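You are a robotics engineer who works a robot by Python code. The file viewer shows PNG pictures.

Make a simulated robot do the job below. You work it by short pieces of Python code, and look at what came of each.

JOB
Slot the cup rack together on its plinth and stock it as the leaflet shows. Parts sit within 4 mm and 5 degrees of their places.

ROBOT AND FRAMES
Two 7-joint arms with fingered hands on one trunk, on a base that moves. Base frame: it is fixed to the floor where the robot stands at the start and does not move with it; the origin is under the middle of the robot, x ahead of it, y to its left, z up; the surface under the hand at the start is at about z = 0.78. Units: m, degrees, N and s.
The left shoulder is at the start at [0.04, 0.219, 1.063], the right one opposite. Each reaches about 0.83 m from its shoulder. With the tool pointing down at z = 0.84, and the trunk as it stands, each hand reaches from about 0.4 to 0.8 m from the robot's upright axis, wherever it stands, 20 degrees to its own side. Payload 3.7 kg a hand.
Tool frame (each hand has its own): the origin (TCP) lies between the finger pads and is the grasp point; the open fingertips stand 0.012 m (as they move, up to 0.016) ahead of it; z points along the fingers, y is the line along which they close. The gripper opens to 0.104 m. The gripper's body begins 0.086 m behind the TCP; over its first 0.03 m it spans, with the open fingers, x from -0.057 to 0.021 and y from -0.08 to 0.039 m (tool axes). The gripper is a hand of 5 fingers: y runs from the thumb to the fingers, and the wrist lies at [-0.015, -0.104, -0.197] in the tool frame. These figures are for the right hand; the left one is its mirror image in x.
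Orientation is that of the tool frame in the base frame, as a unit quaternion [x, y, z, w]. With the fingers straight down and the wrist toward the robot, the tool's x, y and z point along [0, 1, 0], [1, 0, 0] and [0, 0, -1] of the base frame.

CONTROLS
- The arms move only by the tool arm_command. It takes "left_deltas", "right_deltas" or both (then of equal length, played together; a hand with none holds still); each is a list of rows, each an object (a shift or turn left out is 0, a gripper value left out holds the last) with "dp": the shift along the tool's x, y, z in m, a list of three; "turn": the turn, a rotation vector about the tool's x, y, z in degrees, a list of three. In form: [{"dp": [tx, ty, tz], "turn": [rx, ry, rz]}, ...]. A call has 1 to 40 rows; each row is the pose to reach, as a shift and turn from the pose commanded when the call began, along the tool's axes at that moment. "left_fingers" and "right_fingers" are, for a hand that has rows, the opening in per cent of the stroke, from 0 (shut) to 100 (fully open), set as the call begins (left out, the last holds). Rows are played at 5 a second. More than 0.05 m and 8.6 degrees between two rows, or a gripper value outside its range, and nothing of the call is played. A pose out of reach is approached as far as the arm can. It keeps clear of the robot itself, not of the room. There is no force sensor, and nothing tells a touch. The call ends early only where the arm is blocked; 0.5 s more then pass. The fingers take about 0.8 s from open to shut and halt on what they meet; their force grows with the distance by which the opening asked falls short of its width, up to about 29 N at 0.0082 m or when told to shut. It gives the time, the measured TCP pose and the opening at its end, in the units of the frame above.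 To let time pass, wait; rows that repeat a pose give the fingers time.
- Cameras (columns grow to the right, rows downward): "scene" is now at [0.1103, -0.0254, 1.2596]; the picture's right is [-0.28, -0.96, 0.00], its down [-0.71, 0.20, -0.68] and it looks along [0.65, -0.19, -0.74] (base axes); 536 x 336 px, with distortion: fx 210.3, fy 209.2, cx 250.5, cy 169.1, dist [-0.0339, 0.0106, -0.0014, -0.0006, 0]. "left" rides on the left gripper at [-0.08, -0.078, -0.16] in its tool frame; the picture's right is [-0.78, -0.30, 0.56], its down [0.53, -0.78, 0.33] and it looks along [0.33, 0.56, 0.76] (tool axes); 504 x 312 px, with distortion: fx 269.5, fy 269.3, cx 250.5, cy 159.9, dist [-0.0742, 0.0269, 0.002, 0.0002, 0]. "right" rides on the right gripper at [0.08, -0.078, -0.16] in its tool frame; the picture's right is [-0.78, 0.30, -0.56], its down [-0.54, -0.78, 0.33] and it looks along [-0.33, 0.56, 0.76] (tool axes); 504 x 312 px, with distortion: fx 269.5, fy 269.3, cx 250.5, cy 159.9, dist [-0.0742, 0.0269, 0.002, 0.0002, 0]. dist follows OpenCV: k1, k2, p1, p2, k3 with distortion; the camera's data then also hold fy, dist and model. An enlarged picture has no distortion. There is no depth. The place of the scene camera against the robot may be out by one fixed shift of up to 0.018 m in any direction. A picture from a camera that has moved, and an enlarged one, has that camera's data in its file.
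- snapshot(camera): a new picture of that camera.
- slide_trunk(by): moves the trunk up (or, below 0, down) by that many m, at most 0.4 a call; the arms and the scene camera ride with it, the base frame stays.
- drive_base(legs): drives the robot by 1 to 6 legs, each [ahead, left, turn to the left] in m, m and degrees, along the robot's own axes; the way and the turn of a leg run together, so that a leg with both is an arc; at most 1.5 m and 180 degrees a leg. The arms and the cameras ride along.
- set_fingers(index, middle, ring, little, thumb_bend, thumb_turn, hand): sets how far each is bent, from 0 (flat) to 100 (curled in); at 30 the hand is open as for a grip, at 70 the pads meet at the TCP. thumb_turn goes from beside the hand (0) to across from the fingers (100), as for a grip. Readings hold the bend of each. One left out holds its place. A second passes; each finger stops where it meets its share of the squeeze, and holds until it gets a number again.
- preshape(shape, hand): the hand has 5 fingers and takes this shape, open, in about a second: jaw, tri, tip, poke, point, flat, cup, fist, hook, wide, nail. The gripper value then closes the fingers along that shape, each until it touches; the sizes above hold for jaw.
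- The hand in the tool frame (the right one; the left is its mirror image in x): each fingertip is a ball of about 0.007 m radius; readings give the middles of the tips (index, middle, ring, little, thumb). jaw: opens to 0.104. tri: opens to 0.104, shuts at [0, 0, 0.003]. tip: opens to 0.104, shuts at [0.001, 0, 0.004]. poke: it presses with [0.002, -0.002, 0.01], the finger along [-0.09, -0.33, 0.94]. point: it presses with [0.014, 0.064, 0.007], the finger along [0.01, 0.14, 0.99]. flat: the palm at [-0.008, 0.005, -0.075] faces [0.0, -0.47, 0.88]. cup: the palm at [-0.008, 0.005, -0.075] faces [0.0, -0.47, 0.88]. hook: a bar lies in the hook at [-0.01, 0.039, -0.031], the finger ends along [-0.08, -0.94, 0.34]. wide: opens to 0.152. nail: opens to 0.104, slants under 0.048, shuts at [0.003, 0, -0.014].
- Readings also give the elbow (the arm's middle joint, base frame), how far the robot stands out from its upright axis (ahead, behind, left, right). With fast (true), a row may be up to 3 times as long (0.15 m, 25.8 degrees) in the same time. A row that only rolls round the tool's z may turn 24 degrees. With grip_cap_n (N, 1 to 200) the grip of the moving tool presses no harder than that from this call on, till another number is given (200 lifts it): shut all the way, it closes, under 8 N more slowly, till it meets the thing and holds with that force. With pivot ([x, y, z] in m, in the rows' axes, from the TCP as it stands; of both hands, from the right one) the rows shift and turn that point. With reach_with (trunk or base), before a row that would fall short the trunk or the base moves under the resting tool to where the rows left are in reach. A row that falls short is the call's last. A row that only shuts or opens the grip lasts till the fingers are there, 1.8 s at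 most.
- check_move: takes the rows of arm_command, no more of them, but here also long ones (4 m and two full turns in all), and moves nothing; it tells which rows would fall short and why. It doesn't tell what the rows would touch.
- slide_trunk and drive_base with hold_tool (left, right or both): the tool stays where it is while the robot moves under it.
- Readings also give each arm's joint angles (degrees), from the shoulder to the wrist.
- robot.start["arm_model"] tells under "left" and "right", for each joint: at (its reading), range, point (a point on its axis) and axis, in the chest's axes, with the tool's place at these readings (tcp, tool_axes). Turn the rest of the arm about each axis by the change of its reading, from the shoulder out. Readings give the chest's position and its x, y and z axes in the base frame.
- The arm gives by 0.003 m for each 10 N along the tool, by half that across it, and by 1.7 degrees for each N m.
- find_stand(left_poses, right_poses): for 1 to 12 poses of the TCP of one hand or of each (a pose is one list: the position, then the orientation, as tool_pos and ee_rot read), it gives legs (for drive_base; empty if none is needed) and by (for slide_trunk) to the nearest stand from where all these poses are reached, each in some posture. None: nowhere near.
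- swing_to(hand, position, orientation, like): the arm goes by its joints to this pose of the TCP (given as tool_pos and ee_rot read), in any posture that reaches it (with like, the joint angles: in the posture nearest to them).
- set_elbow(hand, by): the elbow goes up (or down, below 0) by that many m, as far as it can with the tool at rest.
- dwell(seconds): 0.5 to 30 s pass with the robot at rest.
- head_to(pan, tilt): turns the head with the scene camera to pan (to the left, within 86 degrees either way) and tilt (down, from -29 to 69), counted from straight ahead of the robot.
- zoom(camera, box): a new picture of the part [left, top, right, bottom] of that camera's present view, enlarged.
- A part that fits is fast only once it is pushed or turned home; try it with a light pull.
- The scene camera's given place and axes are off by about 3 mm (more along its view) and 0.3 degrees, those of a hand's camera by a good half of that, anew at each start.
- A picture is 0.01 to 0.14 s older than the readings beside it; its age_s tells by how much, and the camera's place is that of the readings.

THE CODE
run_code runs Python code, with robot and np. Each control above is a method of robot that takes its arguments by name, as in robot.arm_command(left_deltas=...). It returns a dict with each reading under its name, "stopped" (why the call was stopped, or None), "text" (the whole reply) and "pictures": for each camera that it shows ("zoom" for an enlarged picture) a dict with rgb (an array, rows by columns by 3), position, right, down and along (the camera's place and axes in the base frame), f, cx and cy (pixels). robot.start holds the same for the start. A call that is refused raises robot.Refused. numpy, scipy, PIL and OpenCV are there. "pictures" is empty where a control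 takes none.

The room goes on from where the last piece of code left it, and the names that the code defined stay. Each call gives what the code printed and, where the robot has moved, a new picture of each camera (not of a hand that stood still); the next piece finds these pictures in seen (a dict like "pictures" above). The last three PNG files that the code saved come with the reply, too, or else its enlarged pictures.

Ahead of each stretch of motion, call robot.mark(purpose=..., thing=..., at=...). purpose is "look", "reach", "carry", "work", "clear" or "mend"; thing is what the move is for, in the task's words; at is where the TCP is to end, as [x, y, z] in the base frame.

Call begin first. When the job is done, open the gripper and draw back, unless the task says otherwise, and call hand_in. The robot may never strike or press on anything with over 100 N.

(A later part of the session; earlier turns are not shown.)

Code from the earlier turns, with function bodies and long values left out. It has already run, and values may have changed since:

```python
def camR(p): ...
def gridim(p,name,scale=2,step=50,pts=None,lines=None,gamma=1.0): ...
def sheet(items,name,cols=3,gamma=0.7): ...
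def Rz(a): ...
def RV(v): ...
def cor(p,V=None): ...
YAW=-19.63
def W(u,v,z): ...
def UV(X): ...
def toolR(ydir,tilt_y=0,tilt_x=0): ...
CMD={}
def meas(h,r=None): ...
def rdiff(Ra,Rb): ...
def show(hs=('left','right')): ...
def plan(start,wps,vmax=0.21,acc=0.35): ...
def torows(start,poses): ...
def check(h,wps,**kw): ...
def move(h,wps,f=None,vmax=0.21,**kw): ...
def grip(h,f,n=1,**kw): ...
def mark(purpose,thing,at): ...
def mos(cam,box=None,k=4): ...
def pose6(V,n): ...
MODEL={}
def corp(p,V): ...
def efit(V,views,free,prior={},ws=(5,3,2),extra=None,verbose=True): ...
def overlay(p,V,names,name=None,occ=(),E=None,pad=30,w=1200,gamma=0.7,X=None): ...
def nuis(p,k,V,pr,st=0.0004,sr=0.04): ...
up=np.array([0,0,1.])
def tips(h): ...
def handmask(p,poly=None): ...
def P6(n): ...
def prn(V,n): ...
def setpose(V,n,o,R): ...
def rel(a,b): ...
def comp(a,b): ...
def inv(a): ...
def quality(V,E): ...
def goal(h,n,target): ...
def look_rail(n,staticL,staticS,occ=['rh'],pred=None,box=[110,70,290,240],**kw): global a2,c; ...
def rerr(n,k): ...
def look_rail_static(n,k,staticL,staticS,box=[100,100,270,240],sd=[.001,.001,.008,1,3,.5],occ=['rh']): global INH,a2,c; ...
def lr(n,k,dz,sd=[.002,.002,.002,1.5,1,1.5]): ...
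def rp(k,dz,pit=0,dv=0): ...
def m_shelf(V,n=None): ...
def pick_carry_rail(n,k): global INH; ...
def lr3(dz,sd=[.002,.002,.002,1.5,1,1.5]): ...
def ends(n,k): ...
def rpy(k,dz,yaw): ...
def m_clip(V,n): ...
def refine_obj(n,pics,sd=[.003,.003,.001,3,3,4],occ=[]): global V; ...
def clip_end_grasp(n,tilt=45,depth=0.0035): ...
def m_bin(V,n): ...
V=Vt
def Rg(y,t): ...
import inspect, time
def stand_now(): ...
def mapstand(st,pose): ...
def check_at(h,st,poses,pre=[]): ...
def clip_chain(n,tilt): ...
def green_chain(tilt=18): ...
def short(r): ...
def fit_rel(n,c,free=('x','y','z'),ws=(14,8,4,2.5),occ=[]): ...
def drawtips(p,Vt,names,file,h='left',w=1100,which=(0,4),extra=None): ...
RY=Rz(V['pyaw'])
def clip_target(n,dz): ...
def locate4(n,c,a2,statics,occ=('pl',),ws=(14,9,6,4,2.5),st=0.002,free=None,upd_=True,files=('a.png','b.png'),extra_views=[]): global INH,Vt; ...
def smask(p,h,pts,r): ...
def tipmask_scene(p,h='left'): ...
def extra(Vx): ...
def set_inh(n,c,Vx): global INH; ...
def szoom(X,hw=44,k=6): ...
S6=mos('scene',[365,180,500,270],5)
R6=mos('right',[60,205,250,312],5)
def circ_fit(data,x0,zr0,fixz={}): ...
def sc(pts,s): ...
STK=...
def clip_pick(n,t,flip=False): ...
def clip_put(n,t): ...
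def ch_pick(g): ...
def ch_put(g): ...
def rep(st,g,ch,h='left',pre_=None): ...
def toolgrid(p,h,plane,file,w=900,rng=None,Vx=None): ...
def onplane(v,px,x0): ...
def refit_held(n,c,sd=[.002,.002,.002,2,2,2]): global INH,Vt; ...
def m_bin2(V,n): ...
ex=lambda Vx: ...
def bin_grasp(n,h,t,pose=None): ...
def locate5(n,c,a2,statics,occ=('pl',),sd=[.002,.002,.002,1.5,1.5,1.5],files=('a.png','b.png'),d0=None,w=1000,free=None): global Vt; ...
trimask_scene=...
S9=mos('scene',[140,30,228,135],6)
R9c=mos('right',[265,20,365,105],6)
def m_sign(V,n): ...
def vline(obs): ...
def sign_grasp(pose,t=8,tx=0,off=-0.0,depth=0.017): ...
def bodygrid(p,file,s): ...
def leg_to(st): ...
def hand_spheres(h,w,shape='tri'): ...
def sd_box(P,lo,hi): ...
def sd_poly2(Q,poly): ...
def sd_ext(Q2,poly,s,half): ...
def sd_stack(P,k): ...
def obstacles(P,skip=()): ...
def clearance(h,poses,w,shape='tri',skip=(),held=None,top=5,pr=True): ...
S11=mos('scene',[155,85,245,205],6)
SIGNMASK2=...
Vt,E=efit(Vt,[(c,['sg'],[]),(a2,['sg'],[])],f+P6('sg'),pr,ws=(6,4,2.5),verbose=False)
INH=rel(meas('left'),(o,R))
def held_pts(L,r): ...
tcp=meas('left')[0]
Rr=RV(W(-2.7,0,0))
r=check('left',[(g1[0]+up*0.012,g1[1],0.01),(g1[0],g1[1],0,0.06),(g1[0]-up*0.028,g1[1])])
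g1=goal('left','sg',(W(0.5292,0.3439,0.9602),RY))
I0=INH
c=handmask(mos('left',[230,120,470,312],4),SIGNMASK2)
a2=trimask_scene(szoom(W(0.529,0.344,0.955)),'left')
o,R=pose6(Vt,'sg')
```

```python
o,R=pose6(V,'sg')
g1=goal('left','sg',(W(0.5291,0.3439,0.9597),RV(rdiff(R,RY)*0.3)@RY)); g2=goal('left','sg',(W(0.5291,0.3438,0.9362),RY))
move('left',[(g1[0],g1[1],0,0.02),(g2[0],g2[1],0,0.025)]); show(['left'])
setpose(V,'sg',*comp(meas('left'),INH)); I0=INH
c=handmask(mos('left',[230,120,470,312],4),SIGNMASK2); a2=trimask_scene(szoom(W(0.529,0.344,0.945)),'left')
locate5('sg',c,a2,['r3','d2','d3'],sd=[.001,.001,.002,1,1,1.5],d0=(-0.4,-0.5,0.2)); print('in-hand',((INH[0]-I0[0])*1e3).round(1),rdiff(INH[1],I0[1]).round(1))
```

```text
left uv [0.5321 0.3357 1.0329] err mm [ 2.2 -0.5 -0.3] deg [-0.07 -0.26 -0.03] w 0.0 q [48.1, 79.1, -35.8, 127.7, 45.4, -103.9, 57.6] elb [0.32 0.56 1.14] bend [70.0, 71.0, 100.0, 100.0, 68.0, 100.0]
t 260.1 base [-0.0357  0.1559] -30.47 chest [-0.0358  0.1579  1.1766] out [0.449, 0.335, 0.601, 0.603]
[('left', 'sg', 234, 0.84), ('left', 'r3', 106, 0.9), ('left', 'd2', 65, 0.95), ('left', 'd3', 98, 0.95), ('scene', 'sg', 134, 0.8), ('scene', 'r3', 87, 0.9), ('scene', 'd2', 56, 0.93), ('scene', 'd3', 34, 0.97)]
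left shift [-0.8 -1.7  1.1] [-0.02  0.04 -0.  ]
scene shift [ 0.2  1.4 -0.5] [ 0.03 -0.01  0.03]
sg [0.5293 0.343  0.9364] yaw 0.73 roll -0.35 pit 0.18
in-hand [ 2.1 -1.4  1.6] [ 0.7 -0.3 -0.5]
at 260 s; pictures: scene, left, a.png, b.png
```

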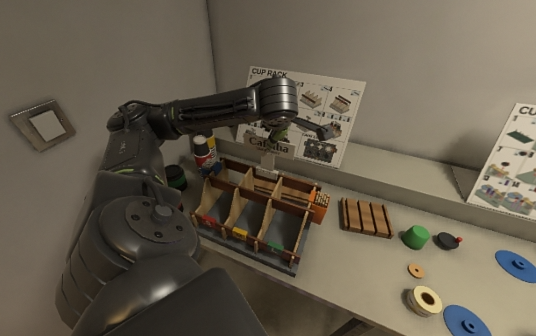

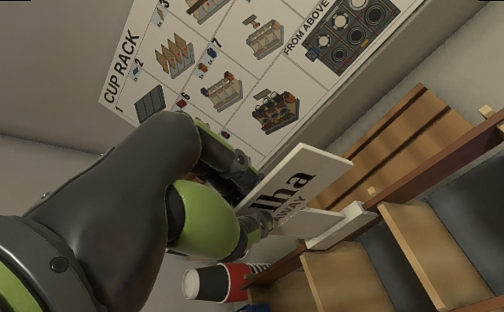

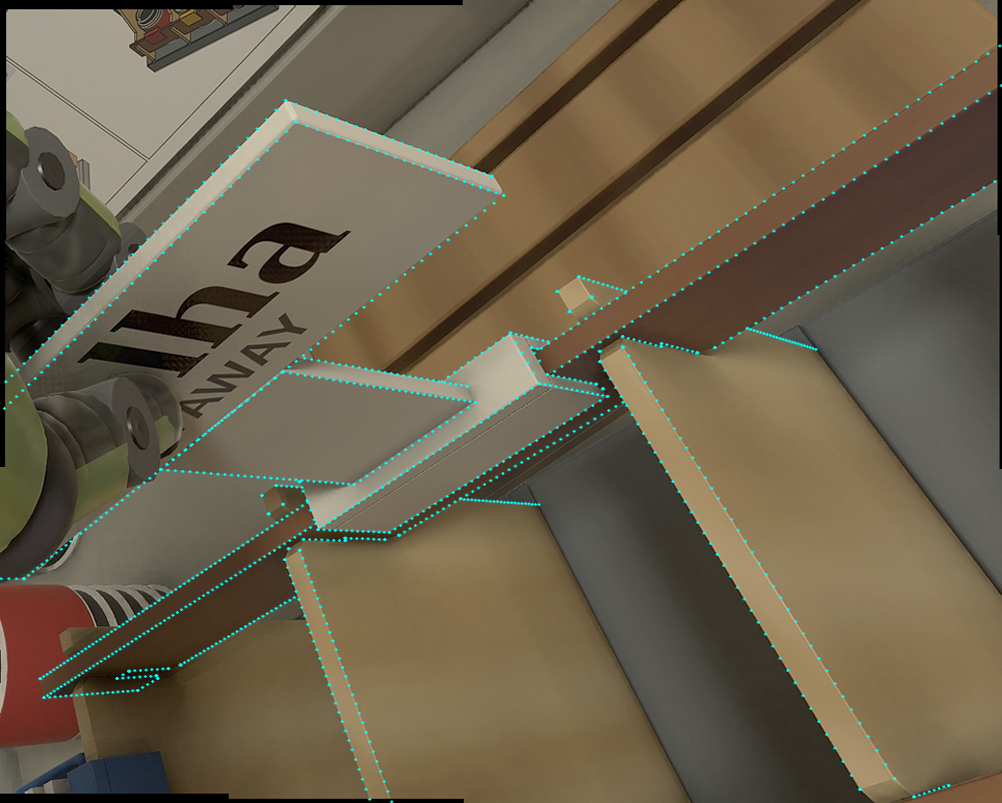

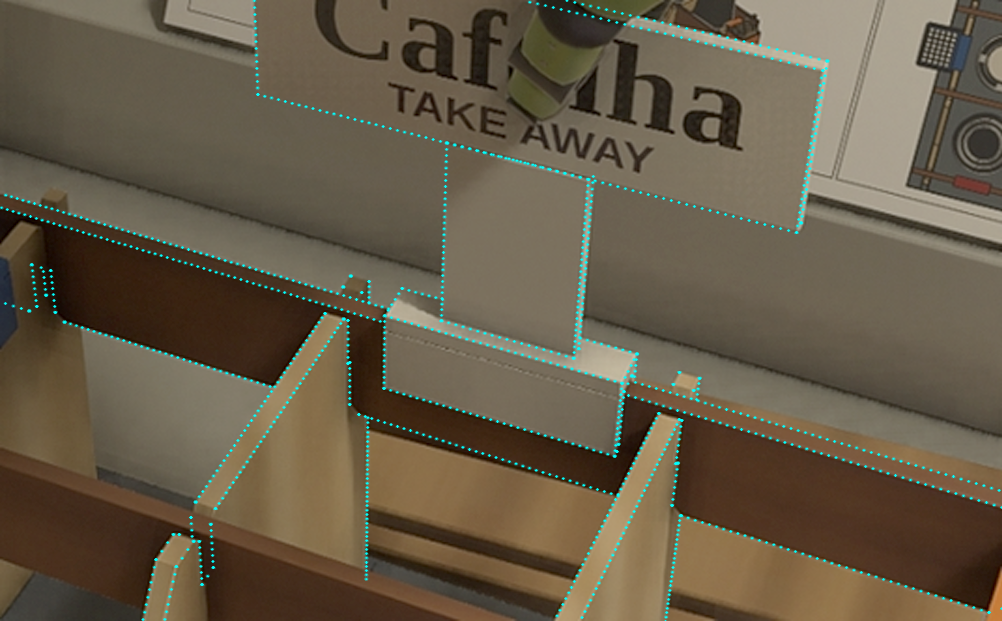

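```python
L12=mos('left',[175,235,300,312],6); S12=mos('scene',[160,115,235,195],6)
gridim(L12,'a.png',scale=1.6,gamma=0.7); gridim(S12,'b.png',scale=1.8,gamma=0.7); gridim(S11,'c.png',scale=1.6,gamma=0.7)
```

```text
at 260 s; pictures: a.png, b.png, c.png
```

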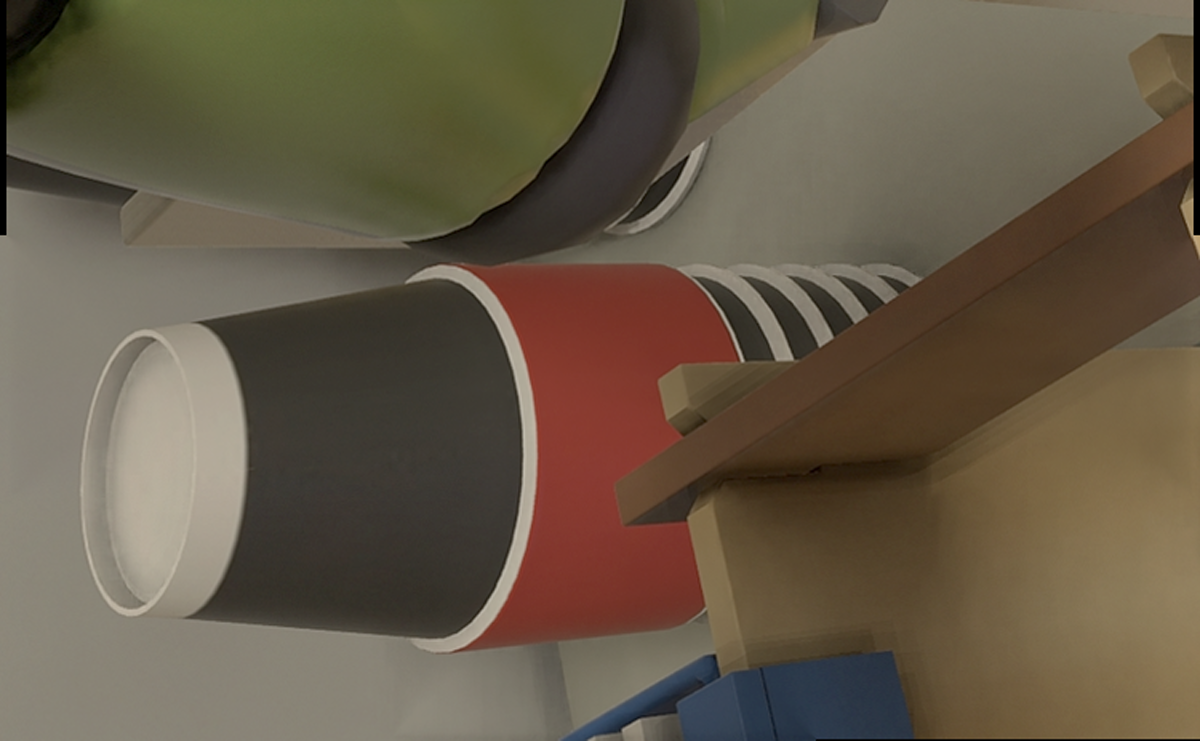

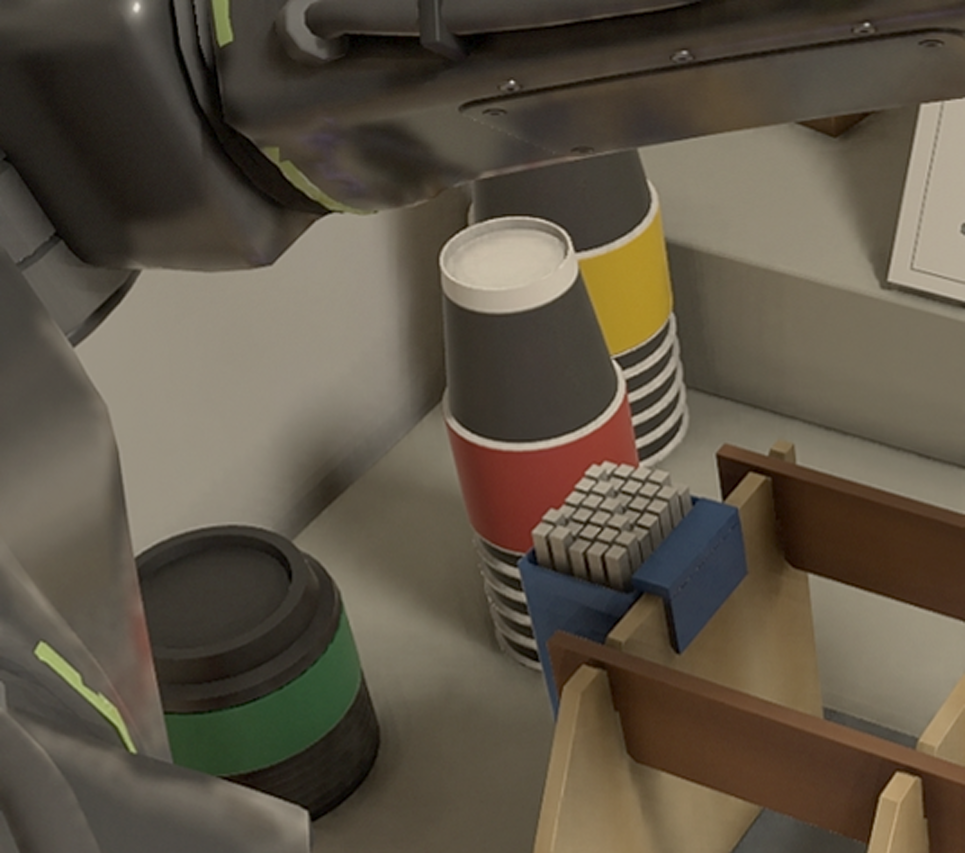

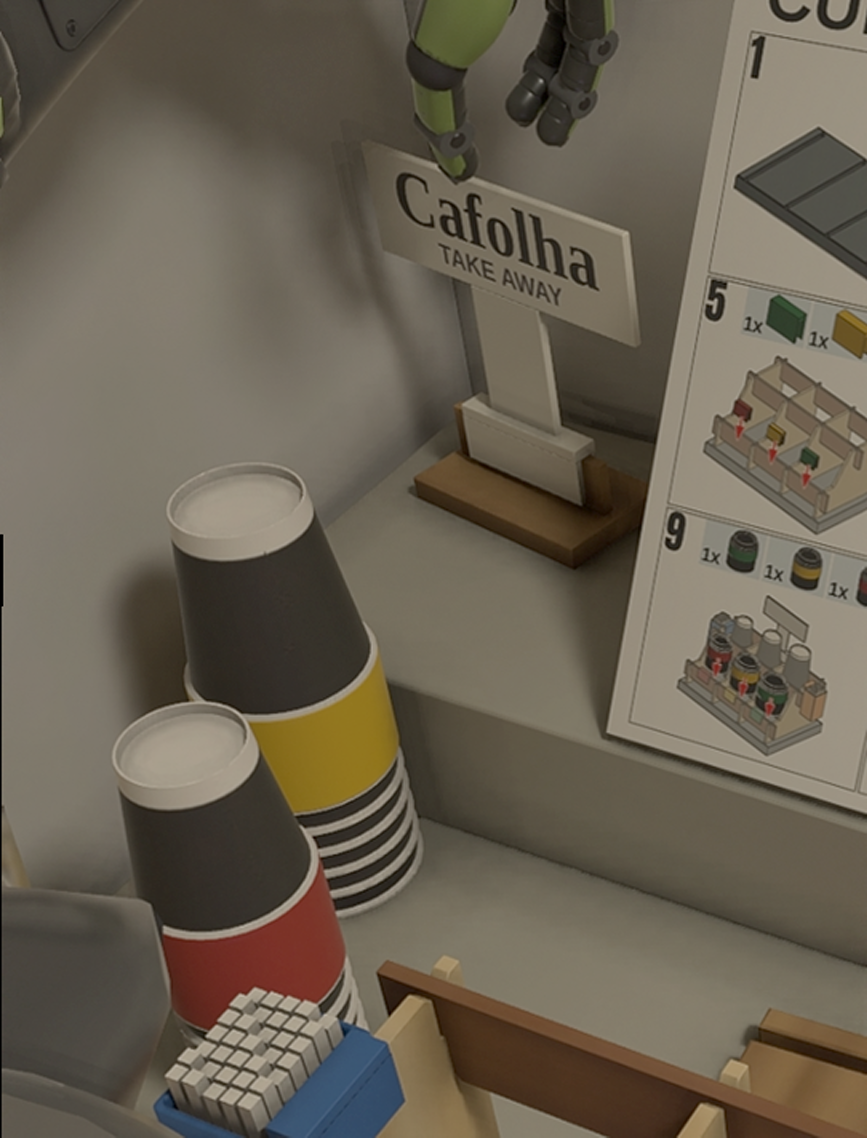

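```python
RP=['H','rt','rb','R','z0','z1','hw']
def round_edges(V,k,phi,elev,dist):
    o,R=pose6(V,k); H,rt,rb,RR,z0,z1,hw=[V[k+'_'+a] for a in RP]; A=[];B=[]
    def arc(z,r,a0,a1,n):
        a=phi+np.radians(np.linspace(a0,a1,n+1)); P=np.c_[r*np.cos(a),r*np.sin(a),np.full(n+1,z)]; A.extend(P[:-1]);B.extend(P[1:])
    def sil(za,ra,zb,rb_):
        sl=(ra-rb_)/(zb-za); al=np.arccos(np.clip((ra+rb_)/2/dist-sl*np.tan(elev),-1,1))
        for s in (-1,1):
            a=phi+s*al; A.append([ra*np.cos(a),ra*np.sin(a),za]); B.append([rb_*np.cos(a),rb_*np.sin(a),zb])
    lim=np.degrees(np.arccos(min(RR/dist,0.99)))-8
    if k[1]=='c':
        cone=lambda z:rt+(rb-rt)*(H-z)/(H-z1)
        arc(H,rt,85,275,16); arc(H-hw,cone(H-hw),-80,80,14); sil(z1+0.012,cone(z1+0.012),H-hw-0.002,cone(H-hw-0.002))
    else:
        arc(H,rt,-180,180,30); arc(H,rb,-180,180,24)
    if lim>15:
        for z in (z1,z0,0.001): arc(z,RR,-lim,lim,16)
        sil(z0+0.002 if k[1]=='c' else 0.003,RR,z1-0.002,RR-1e-6)
    return np.array(A)@R.T+o,np.array(B)@R.T+o
def round_solid(V,k):
    o,R=pose6(V,k); H,rt,rb,RR,z0,z1,hw=[V[k+'_'+a] for a in RP]; S=[]
    for a in (0,45,90,135):
        f=0.92; pr=[(-RR*f,0.002),(RR*f,0.002),(RR*f,z1),((rb if k[1]=='c' else rt)*f,z1+.001),(rt*f,H-.002),(-rt*f,H-.002),(-(rb if k[1]=='c' else rt)*f,z1+.001),(-RR*f,z1)]
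        S.append((np.array(pr),rt*0.7,o,R@Rz(a)))
    return S
def reg_round(k):
    MODEL[k]=lambda V,n,k=k:dict(A=np.zeros((1,3))+pose6(V,k)[0],B=np.zeros((1,3))+pose6(V,k)[0],solid=round_solid(V,k))
_vc=[0]
def rview(k,p,Vx):
    o,R=pose6(Vx,k); d=(corp(p,Vx)['position']-o)@R; phi=np.arctan2(d[1],d[0]); dist=np.hypot(d[0],d[1]); elev=np.arctan2(d[2]-Vx[k+'_H']*0.8,dist)
    _vc[0]+=1; n='%s@%d'%(k,_vc[0])
    def m(V,n_):
        A,B=round_edges(V,k,phi,elev,dist); return dict(A=A,B=B,solid=[])
    MODEL[n]=m; return n
def setround(k,u,v,z,**kw):
    setpose(V,k,W(u,v,z),Rz(YAW)); V.update({k+'_'+a:b for a,b in kw.items()}); reg_round(k)
setround('rc',0.5723,0.6173,0.779,H=0.170,rt=0.022,rb=0.029,R=0.032,z0=0.060,z1=0.108,hw=0.009)
setround('yc',0.675,0.67,0.779,H=0.186,rt=0.025,rb=0.033,R=0.036,z0=0.060,z1=0.108,hw=0.009)
setround('gc',0.3748,-0.3702,0.779,H=0.199,rt=0.0284,rb=0.037,R=0.0403,z0=0.060,z1=0.107,hw=0.009)
def fit_round(k,pics,occ=[],free=('x','y'),shape=RP,ws=(12,8,5,3,2),st=0.001,file='a.png',V0=None,nu=True,pr0={},w=520):
    Vx=dict(V if V0 is None else V0); pr=dict(pr0); f=[k+a for a in free]+[k+'_'+a for a in shape]
    if nu:
        for i,p in enumerate(pics): f+=nuis(p,'r%d'%i,Vx,pr,st,0.05)
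    for w_ in (ws[:2],ws[2:]):
        views=[(p,[rview(k,p,Vx)],occ) for p in pics]
        Vx,E=efit(Vx,views,f,pr,ws=w_,verbose=False)
    print([q_[2:] for q_ in quality(Vx,E)]); prn(Vx,k)
    if shape: print({a:round(Vx[k+'_'+a],4) for a in RP})
    if file: sheet([overlay(p,Vx,nm,None,oc,w=w,pad=10) for p,nm,oc in views],file,min(4,len(pics)),1.0)
    return Vx
for p in (S11,S9,R9c,L12,S12,S6,R6): p['mask']=[]
RACK=['pl','d1','d2','d3','d4','r1','r2','r3','bb','bo']
Vx=fit_round('rc',[S11,R9c,L12,S12],RACK,file='a.png'); V.update({k:Vx[k] for k in Vx if k.startswith('rc')})
Vx=fit_round('yc',[S11,R9c,S12],RACK+['rc'],file='b.png'); V.update({k:Vx[k] for k in Vx if k.startswith('yc')})
Vx=fit_round('gc',[S6,R6],[],file='c.png'); V.update({k:Vx[k] for k in Vx if k.startswith('gc')})
```

```text
[(50, 0.88), (78, 0.94), (107, 0.93), (37, 0.89)]
rc [0.5719 0.6176 0.779 ] yaw 0.0 roll 0.0 pit 0.0
{'H': np.float64(0.1696), 'rt': np.float64(0.0217), 'rb': np.float64(0.0299), 'R': np.float64(0.0322), 'z0': np.float64(0.0609), 'z1': np.float64(0.1096), 'hw': np.float64(0.009)}
[(62, 0.79), (113, 0.84), (21, 0.86)]
yc [0.6806 0.6791 0.779 ] yaw 0.0 roll 0.0 pit 0.0
{'H': np.float64(0.183), 'rt': np.float64(0.0247), 'rb': np.float64(0.0347), 'R': np.float64(0.0375), 'z0': np.float64(0.057), 'z1': np.float64(0.1094), 'hw': np.float64(0.0095)}
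[(110, 0.65), (103, 0.82)]
gc [ 0.3748 -0.3706  0.779 ] yaw 0.0 roll 0.0 pit 0.0
{'H': np.float64(0.1985), 'rt': np.float64(0.028), 'rb': np.float64(0.038), 'R': np.float64(0.0403), 'z0': np.float64(0.0584), 'z1': np.float64(0.1124), 'hw': np.float64(0.0106)}
at 260 s; pictures: b.png, c.png
```

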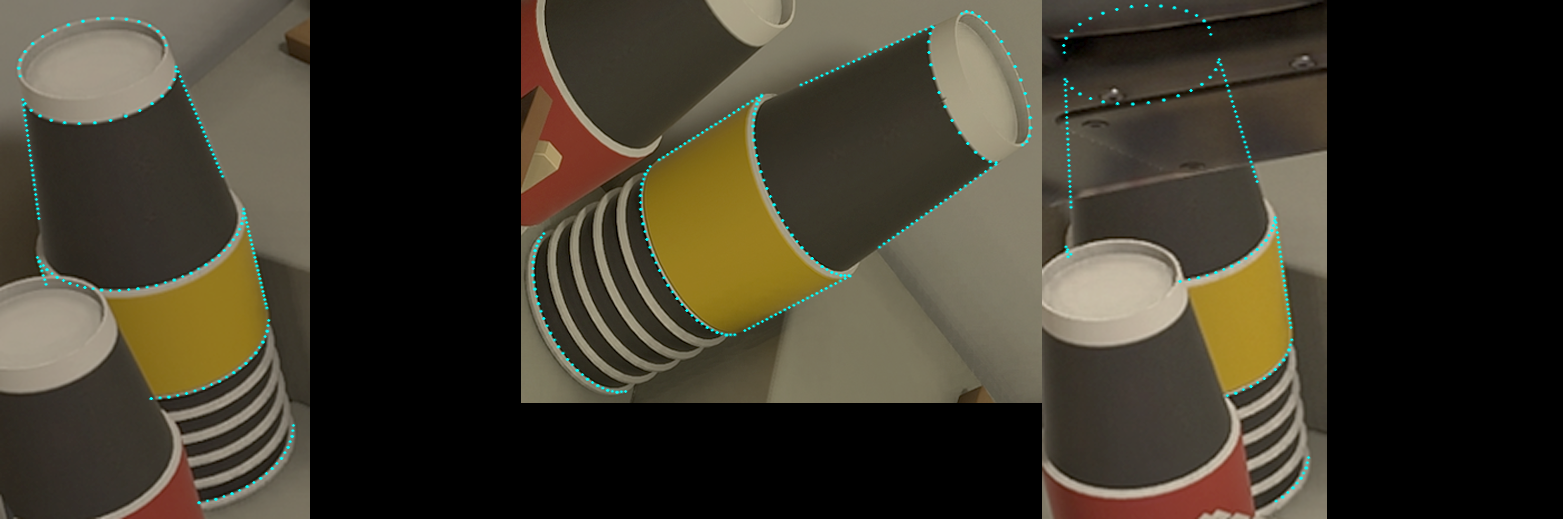

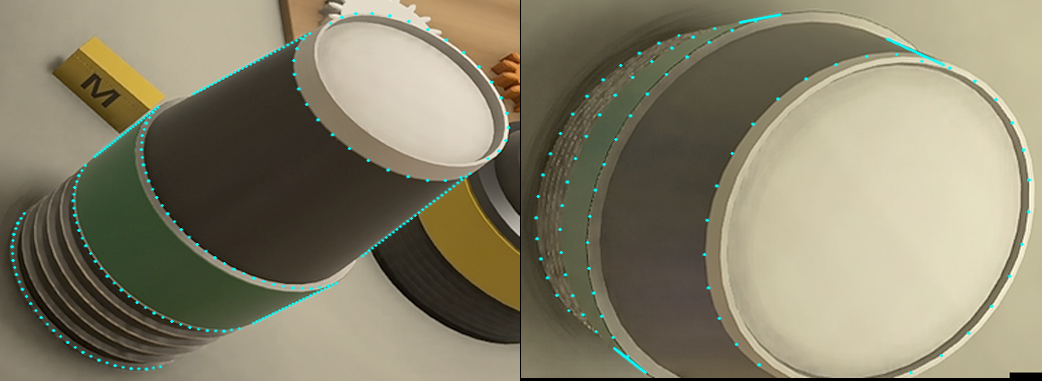

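```python
src=inspect.getsource(round_edges).replace("        sil(z0+0.002","        if k[1]=='c': arc(z1+0.0003,rb,-lim,lim,16)\n        sil(z0+0.002")
exec(src)
Vx=fit_round('rc',[S11,R9c,L12,S12],RACK,ws=(3,2,2,1.5),file='a.png'); V.update({k:Vx[k] for k in Vx if k.startswith('rc')})
setround('yc',0.676,0.673,0.779,H=0.186,rt=0.025,rb=0.0338,R=0.0362,z0=V['rc_z0'],z1=V['rc_z1'],hw=0.0095)
Vx=fit_round('yc',[S11,R9c],RACK+['rc'],shape=['H','rt','rb','R','hw'],ws=(4,3,2,1.5),file='b.png',w=700); V.update({k:Vx[k] for k in Vx if k.startswith('yc')})
setround('gc',0.3748,-0.3704,0.779,H=0.199,rt=0.0282,rb=0.038,R=0.0403,z0=V['rc_z0'],z1=V['rc_z1'],hw=0.0105)
Vx=fit_round('gc',[S6,R6],[],shape=['H','rt','rb','R','hw'],ws=(4,3,2,1.5),file='c.png'); V.update({k:Vx[k] for k in Vx if k.startswith('gc')})
```

```text
[(62, 0.82), (94, 0.8), (115, 0.83), (45, 0.73)]
rc [0.5715 0.6169 0.779 ] yaw 0.0 roll 0.0 pit 0.0
{'H': np.float64(0.1701), 'rt': np.float64(0.0219), 'rb': np.float64(0.0294), 'R': np.float64(0.0322), 'z0': np.float64(0.0619), 'z1': np.float64(0.1104), 'hw': np.float64(0.0087)}
[(71, 0.79), (128, 0.85)]
yc [0.6767 0.6738 0.779 ] yaw 0.0 roll 0.0 pit 0.0
{'H': np.float64(0.186), 'rt': np.float64(0.0249), 'rb': np.float64(0.0338), 'R': np.float64(0.0372), 'z0': np.float64(0.0619), 'z1': np.float64(0.1104), 'hw': np.float64(0.009)}
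[(122, 0.8), (118, 0.85)]
gc [ 0.3743 -0.3701  0.779 ] yaw 0.0 roll 0.0 pit 0.0
{'H': np.float64(0.1993), 'rt': np.float64(0.0281), 'rb': np.float64(0.0379), 'R': np.float64(0.0402), 'z0': np.float64(0.0619), 'z1': np.float64(0.1104), 'hw': np.float64(0.0103)}
at 260 s; pictures: b.png, c.png
```

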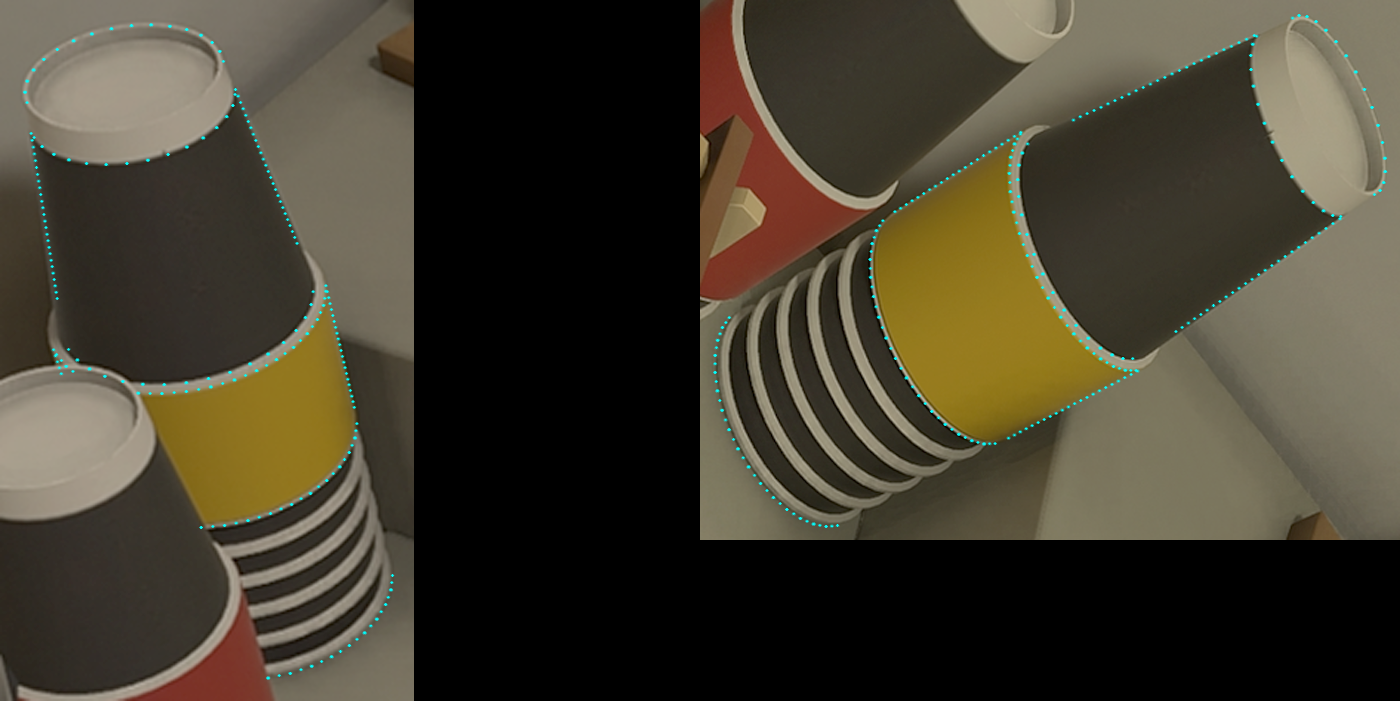

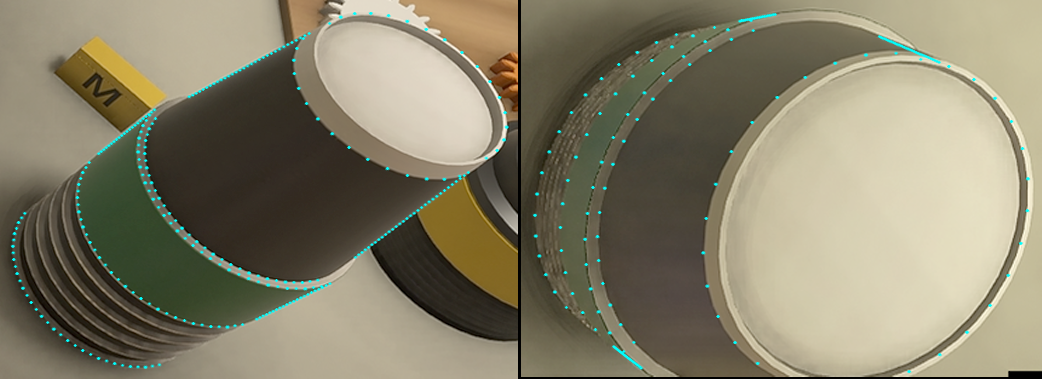

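```python
def upd_stk(k):
    o,R=pose6(V,k); u=UV(o); H,rt,rb,RR,z0,z1,hw=[V[k+'_'+a] for a in RP]
    STK[k]=dict(c=(u[0],u[1]),prof=[(u[2],RR),(u[2]+z1,RR),(u[2]+z1+0.001,rb),(u[2]+H,rt)] if k[1]=='c' else [(u[2],RR),(u[2]+z1+0.004,RR),(u[2]+z1+0.006,rt+0.002),(u[2]+H,rt)])
V['yc_R']=0.0366
for k in ('rc','yc','gc'): upd_stk(k)
setpose(V,'sg',W(0.5292,0.343,0.9356),RY)
BAYV={'r':0.4437,'y':0.3435,'g':0.2433}
def cup_grasp(k,h,ydir,t=25,depth=0.020,o=None):
    o=pose6(V,k)[0] if o is None else o; gR=toolR(ydir,t if h=='left' else -t)
    return o+up*(V[k+'_H']-depth)-gR@np.array([0,0.001,0.0036]),gR
def cup_held(k,g,o=None):
    o=pose6(V,k)[0] if o is None else o; H,rt,rb,RR,z0,z1,hw=[V[k+'_'+a] for a in RP]; L=[]
    for z,r in [(0,RR),(z1/3,RR),(z1*2/3,RR),(z1,RR),((z1+H)/2,(rb+rt)/2),(H,rt)]:
        L+=[o+[r*np.cos(a),r*np.sin(a),z] for a in np.linspace(0,2*np.pi,16,endpoint=False)]
    return np.c_[(np.array(L)-g[0])@g[1],np.zeros(len(L))]
gY=cup_grasp('yc','left',-10); oT=W(0.482,BAYV['y'],0.8032); pY=cup_grasp('yc','left',-90,o=oT)
p0,R0=CMD['left']
w1=[(p0+up*0.05,None,0.02,0.1),(gY[0]+up*0.085+W(-0.01,-0.02,0),gY[1],0.05),(gY[0]+up*0.045,gY[1],0,0.1)]
clearance('left',plan(CMD['left'],w1),0.034); clearance('left',plan(CMD['left'],w1)[4:]+[gY],0.075)
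w2=[(gY[0]+up*0.09+W(-0.004,0,0),None,0.03,0.14),(gY[0]+up*0.195+W(-0.012,-0.004,0),None,0.03),(W(0.462,0.50,gY[0][2]+0.195),toolR(-55,25),0.07),(pY[0]+up*0.155+W(-0.018,0.02,0),pY[1],0.02),(pY[0]+up*0.14,pY[1],0,0.08)]
ps=plan(gY,w2); clearance('left',ps,0.054,skip=('yc',),held=cup_held('yc',gY),top=6); clearance('left',[ps[-1],pY],0.07,skip=('yc','plinth'),held=cup_held('yc',gY),top=6)
print(short(robot.check_move(left_deltas=torows(CMD['left'],[(a[0],a[1]) for a in [(w1[0][0],R0),w1[1],gY]+ps[::2]+[ps[-1],pY]]))))
```

```text
[(9.9, 'sg', 'row 4.3', (0, -24, 4)), (13.3, 'yc', 'row 14.0', (-8, 24, 4)), (66.6, 'lwall', 'row 14.0', (45, 18, -46)), (79.7, 'rc', 'row 14.0', (0, -24, 4)), (96.9, 'r3', 'row 0.0', (0, -24, 4))]
[(8.2, 'yc', 'row 11.0', (-8, 44, 4)), (8.9, 'sg', 'row 0.3', (0, -44, 4)), (46.3, 'rc', 'row 11.0', (-2, -48, -34)), (66.6, 'lwall', 'row 10.0', (45, 18, -46)), (74.7, 'shelf', 'row 11.0', (-8, 44, 4))]
[(3.1, 'shelf', 'row 0.0', 'held'), (6.9, 'table', 'row 0.0', 'held'), (8.8, 'sg', 'row 20.0', 'held'), (15.4, 'r2', 'row 20.0', 'held'), (15.5, 'r3', 'row 20.0', 'held'), (17.0, 'd3', 'row 20.0', 'held')]
[(4.4, 'sg', 'row 0.3', 'held'), (7.7, 'r2', 'row 0.7', 'held'), (7.9, 'r3', 'row 0.3', 'held'), (10.7, 'd3', 'row 0.3', 'held'), (10.9, 'd2', 'row 0.3', 'held'), (24.2, 'table', 'row 1.0', 'held')]
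OK
at 260 s; pictures: scene
```

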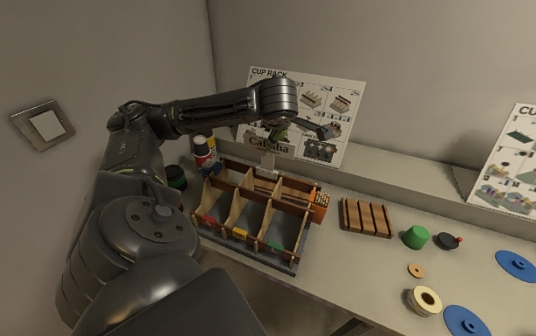

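```python
mark('clear','sign',p0+up*0.058); grip('left',74)
w1=[(p0+up*0.06,None,0.02,0.1),(gY[0]+up*0.095+W(-0.01,-0.02,0),gY[1],0.05),(gY[0]+up*0.045,gY[1],0,0.1)]
mark('reach','yellow cup stack',gY[0]); move('left',w1); show(['left'])
OPENMASK=[(-50,215),(100,148),(165,108),(197,110),(228,120),(250,140),(260,165),(238,178),(215,165),(203,180),(235,215),(243,245),(278,250),(296,268),(292,290),(245,295),(165,290),(150,330),(-50,330)]
c=handmask(mos('left',[200,130,420,300],4),OPENMASK); a2=mos('scene',[175,105,300,185],6); a2['mask']=[]
Vt=fit_round('yc',[c],[],shape=[],nu=False,ws=(14,9,5,3),file='a.png',w=900)
o=pose6(Vt,'yc')[0]; print('tips rel. cup top',((tips('left')[[0,1,4]]-o-up*V['yc_H'])@Rz(YAW-10)*1000).round(1))
Vk=Vt
locate5('sg',None,a2,['r3','r2','d2','d3'],sd=None,files=('b.png',))
```

```text
left uv [0.6774 0.6742 0.9919] err mm [ 2.   1.7 -1.3] deg [ 0.09 -0.09  0.15] w 0.0754 q [42.3, 95.4, -48.5, 63.3, 77.7, -45.7, -10.6] elb [0.27 0.6  1.19] bend [40.0, 41.0, 95.0, 96.0, 41.0, 99.0]
t 265.8 base [-0.0357  0.1559] -30.47 chest [-0.0356  0.1587  1.1742] out [0.447, 0.337, 0.845, 0.601]
[(196, 0.37)]
yc [0.677  0.6767 0.779 ] yaw 0.0 roll 0.0 pit 0.0
tips rel. cup top [[ 46.2  -8.1  20.5]
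 [ 46.    7.5  27.1]
 [-46.3   0.2  25. ]]
[('scene', 'sg', 194, 0.81), ('scene', 'r3', 71, 0.94), ('scene', 'r2', 24, 0.92), ('scene', 'd2', 35, 1.0), ('scene', 'd3', 17, 0.94)]
scene shift [-0.2  1.1  0.3] [0.03 0.01 0.06]
sg [0.5277 0.3428 0.9373] yaw 0.1 roll -0.13 pit -0.21
at 266 s; pictures: scene, left, a.png, b.png
```

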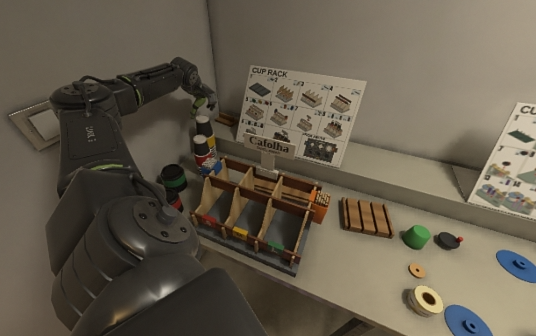

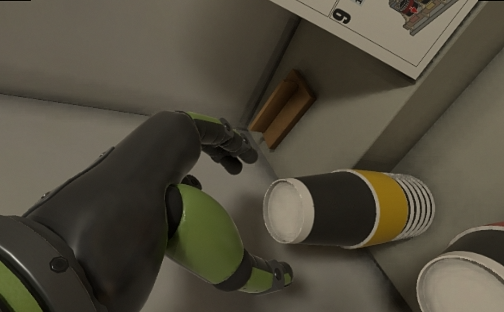

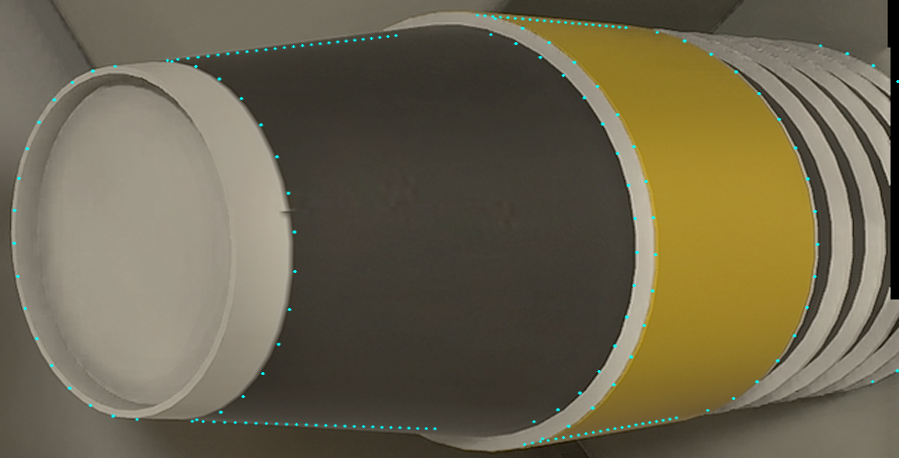

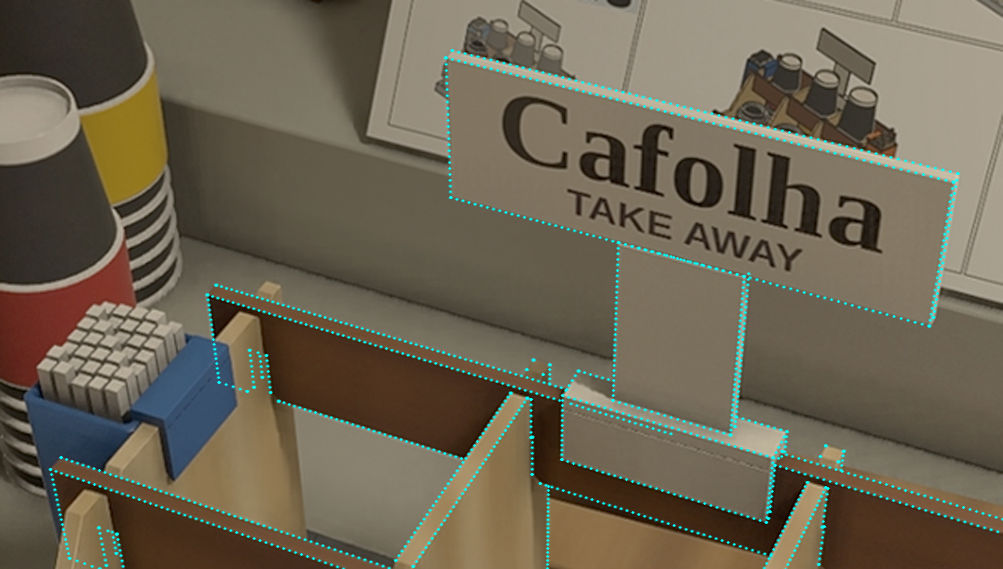

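```python
setpose(V,'sg',W(0.5292,0.343,0.9358),RY); V.update({k:Vk[k] for k in P6('yc')})
p,Rc=CMD['left']
move('left',[(p-up*0.044+Rz(YAW-10)@[-0.002,0,0],None,0,0.09)])
grip('left',0,grip_cap_n=15); show(['left'])
CUPMASK=[(-50,215),(100,148),(165,108),(197,110),(228,124),(250,146),(258,168),(238,180),(215,175),(203,184),(235,215),(243,240),(272,238),(290,255),(288,278),(245,290),(165,290),(150,330),(-50,330)]
c=handmask(mos('left',[200,130,440,300],4),CUPMASK)
Vt=fit_round('yc',[c],[],free=('x','y','z','roll','pit'),shape=[],nu=False,ws=(12,8,5,3),file='a.png',w=900)
o,R=pose6(Vt,'yc'); print('tips rel. cup top',((tips('left')[[0,1,4]]-o-R[:,2]*V['yc_H'])@Rz(YAW-10)*1000).round(1))
```

```text
left uv [0.6751 0.6729 0.9463] err mm [ 1.6  0.  -2.9] deg [ 0.09 -0.09  0.15] w 0.0475 q [38.8, 94.7, -53.9, 63.4, 78.9, -38.1, -7.1] elb [0.27 0.6  1.19] bend [51.0, 51.0, 99.0, 100.0, 52.0, 100.0]
t 268.8 base [-0.0357  0.1559] -30.47 chest [-0.0356  0.1585  1.1742] out [0.448, 0.337, 0.842, 0.602]
[(208, 0.48)]
yc [0.6761 0.6767 0.7792] yaw 0.0 roll 0.13 pit -0.33
tips rel. cup top [[ 32.2 -10.  -26.9]
 [ 31.7   5.9 -19.3]
 [-31.2  -2.2 -21.7]]
at 269 s; pictures: scene, left, a.png
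```

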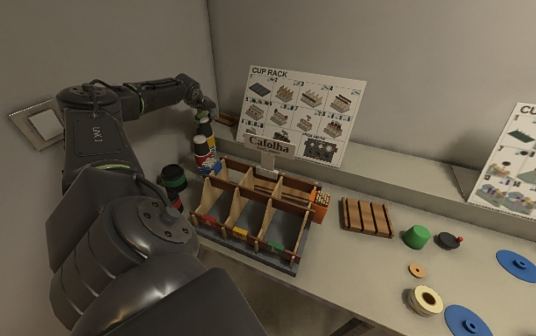

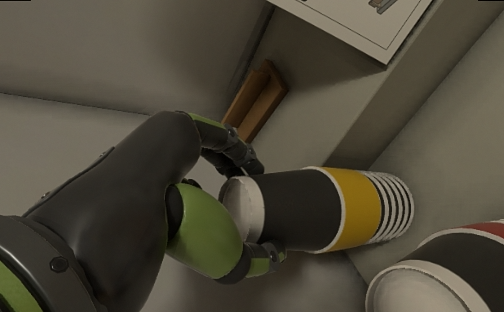

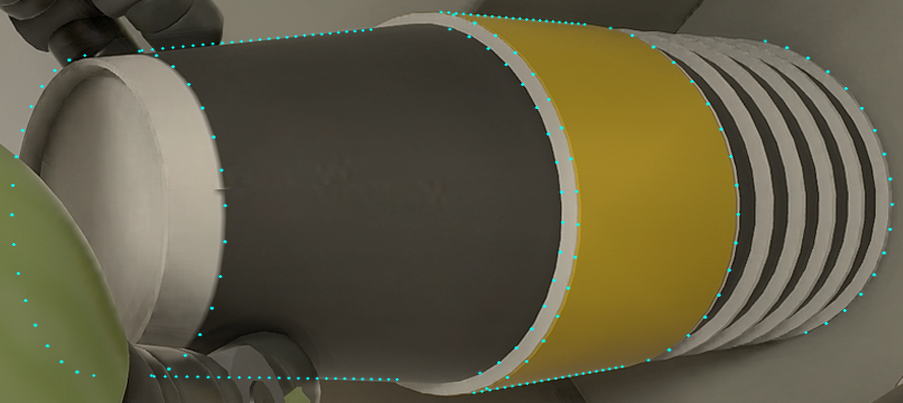

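```python
setpose(V,'yc',o,R); INH=rel(meas('left'),(o,R)); p,Rc=CMD['left']
def round_goal(h,k,pos,yaw_turn):
    "hand command that stands the held stack k upright at pos, after turning the hand by yaw_turn"
    o,R=pose6(V,k); ax=np.cross(R[:,2],up); Rl=RV(np.degrees(ax)) if np.linalg.norm(ax)>1e-9 else np.eye(3)
    return goal(h,k,(pos,Rz(yaw_turn)@Rl@R))
pY=round_goal('left','yc',W(0.482,BAYV['y'],0.8032),-80)
w2=[(p+up*0.09+W(-0.005,0,0),None,0.03,0.14),(p+up*0.195+W(-0.014,-0.004,0),None,0.03),(W(0.462,0.50,p[2]+0.195),toolR(-55,25),0.07),(pY[0]+up*0.158+W(-0.02,0.02,0),pY[1],0.02),(pY[0]+up*0.142+W(-0.005,0,0),pY[1],0,0.08)]
held=cup_held('yc',meas('left'),o); ps=plan(CMD['left'],w2); clearance('left',ps,0.054,skip=('yc',),held=held,top=6)
r=check('left',w2)
if 'every row' in r['text']:
    mark('carry','yellow cup stack',pY[0]); move('left',w2); show(['left'])
    setpose(V,'yc',*comp(meas('left'),INH))
    c=handmask(mos('left',[200,90,480,312],4),CUPMASK); a2=trimask_scene(mos('scene',[205,85,315,215],6),'left')
    locate5(None,c,a2,['r3','r2','d2','d3','sg'],occ=('pl','yc','bb'),files=())
    A=(cor(c)['position'],camR(cor(c))); B=(corp(c,Vt)['position'],camR(corp(c,Vt))); setpose(Vt,'yc',*comp(B,rel(A,pose6(V,'yc'))))
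    Vt=fit_round('yc',[c,a2],[],free=('x','y','z','roll','pit'),shape=[],nu=False,ws=(14,9,5,3),file='a.png',w=900,V0=Vt)
```

```text
[(5.5, 'shelf', 'row 0.0', 'held'), (9.9, 'table', 'row 0.0', 'held'), (15.4, 'sg', 'row 20.0', 'held'), (18.5, 'r2', 'row 20.0', 'held'), (20.9, 'd3', 'row 20.0', 'held'), (21.3, 'd2', 'row 20.0', 'held')]
21 every row is in reach
left fingertips at the last pose, as now bent (base frame): [[0.546, 0.138, 1.106], [0.56, 0.132, 1.113], [0.562, 0.172, 1.179], [0.569, 0.169, 1.189], [0.574, 0.194, 1.111]]
left uv [0.4742 0.3435 1.1143] err mm [ 2.2  0.5 -0.9] deg [ 0.02 -0.1   0.01] w 0.0466 q [75.3, 108.2, -53.0, 119.4, 117.0, -65.7, -53.7] elb [0.19 0.63 1.21] bend [52.0, 52.0, 100.0, 100.0, 55.0, 100.0]
t 274.0 base [-0.0357  0.1559] -30.47 chest [-0.0368  0.1583  1.1746] out [0.447, 0.337, 0.59, 0.602]
[('left', 'r3', 74, 0.99), ('left', 'r2', 100, 0.96), ('left', 'd2', 109, 0.97), ('left', 'd3', 113, 0.88), ('left', 'sg', 88, 0.85), ('scene', 'r3', 80, 0.95), ('scene', 'r2', 106, 0.99), ('scene', 'd2', 58, 0.86), ('scene', 'd3', 62, 0.95), ('scene', 'sg', 82, 0.67)]
left shift [-1.4  1.5  0.9] [-0.03  0.04 -0.02]
scene shift [-0.1  0.9  0. ] [0.07 0.01 0.02]
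[(207, 0.44), (107, 0.6)]
yc [0.4786 0.3434 0.9451] yaw -80.17 roll 0.01 pit 0.38
at 274 s; pictures: scene, left, a.png
```

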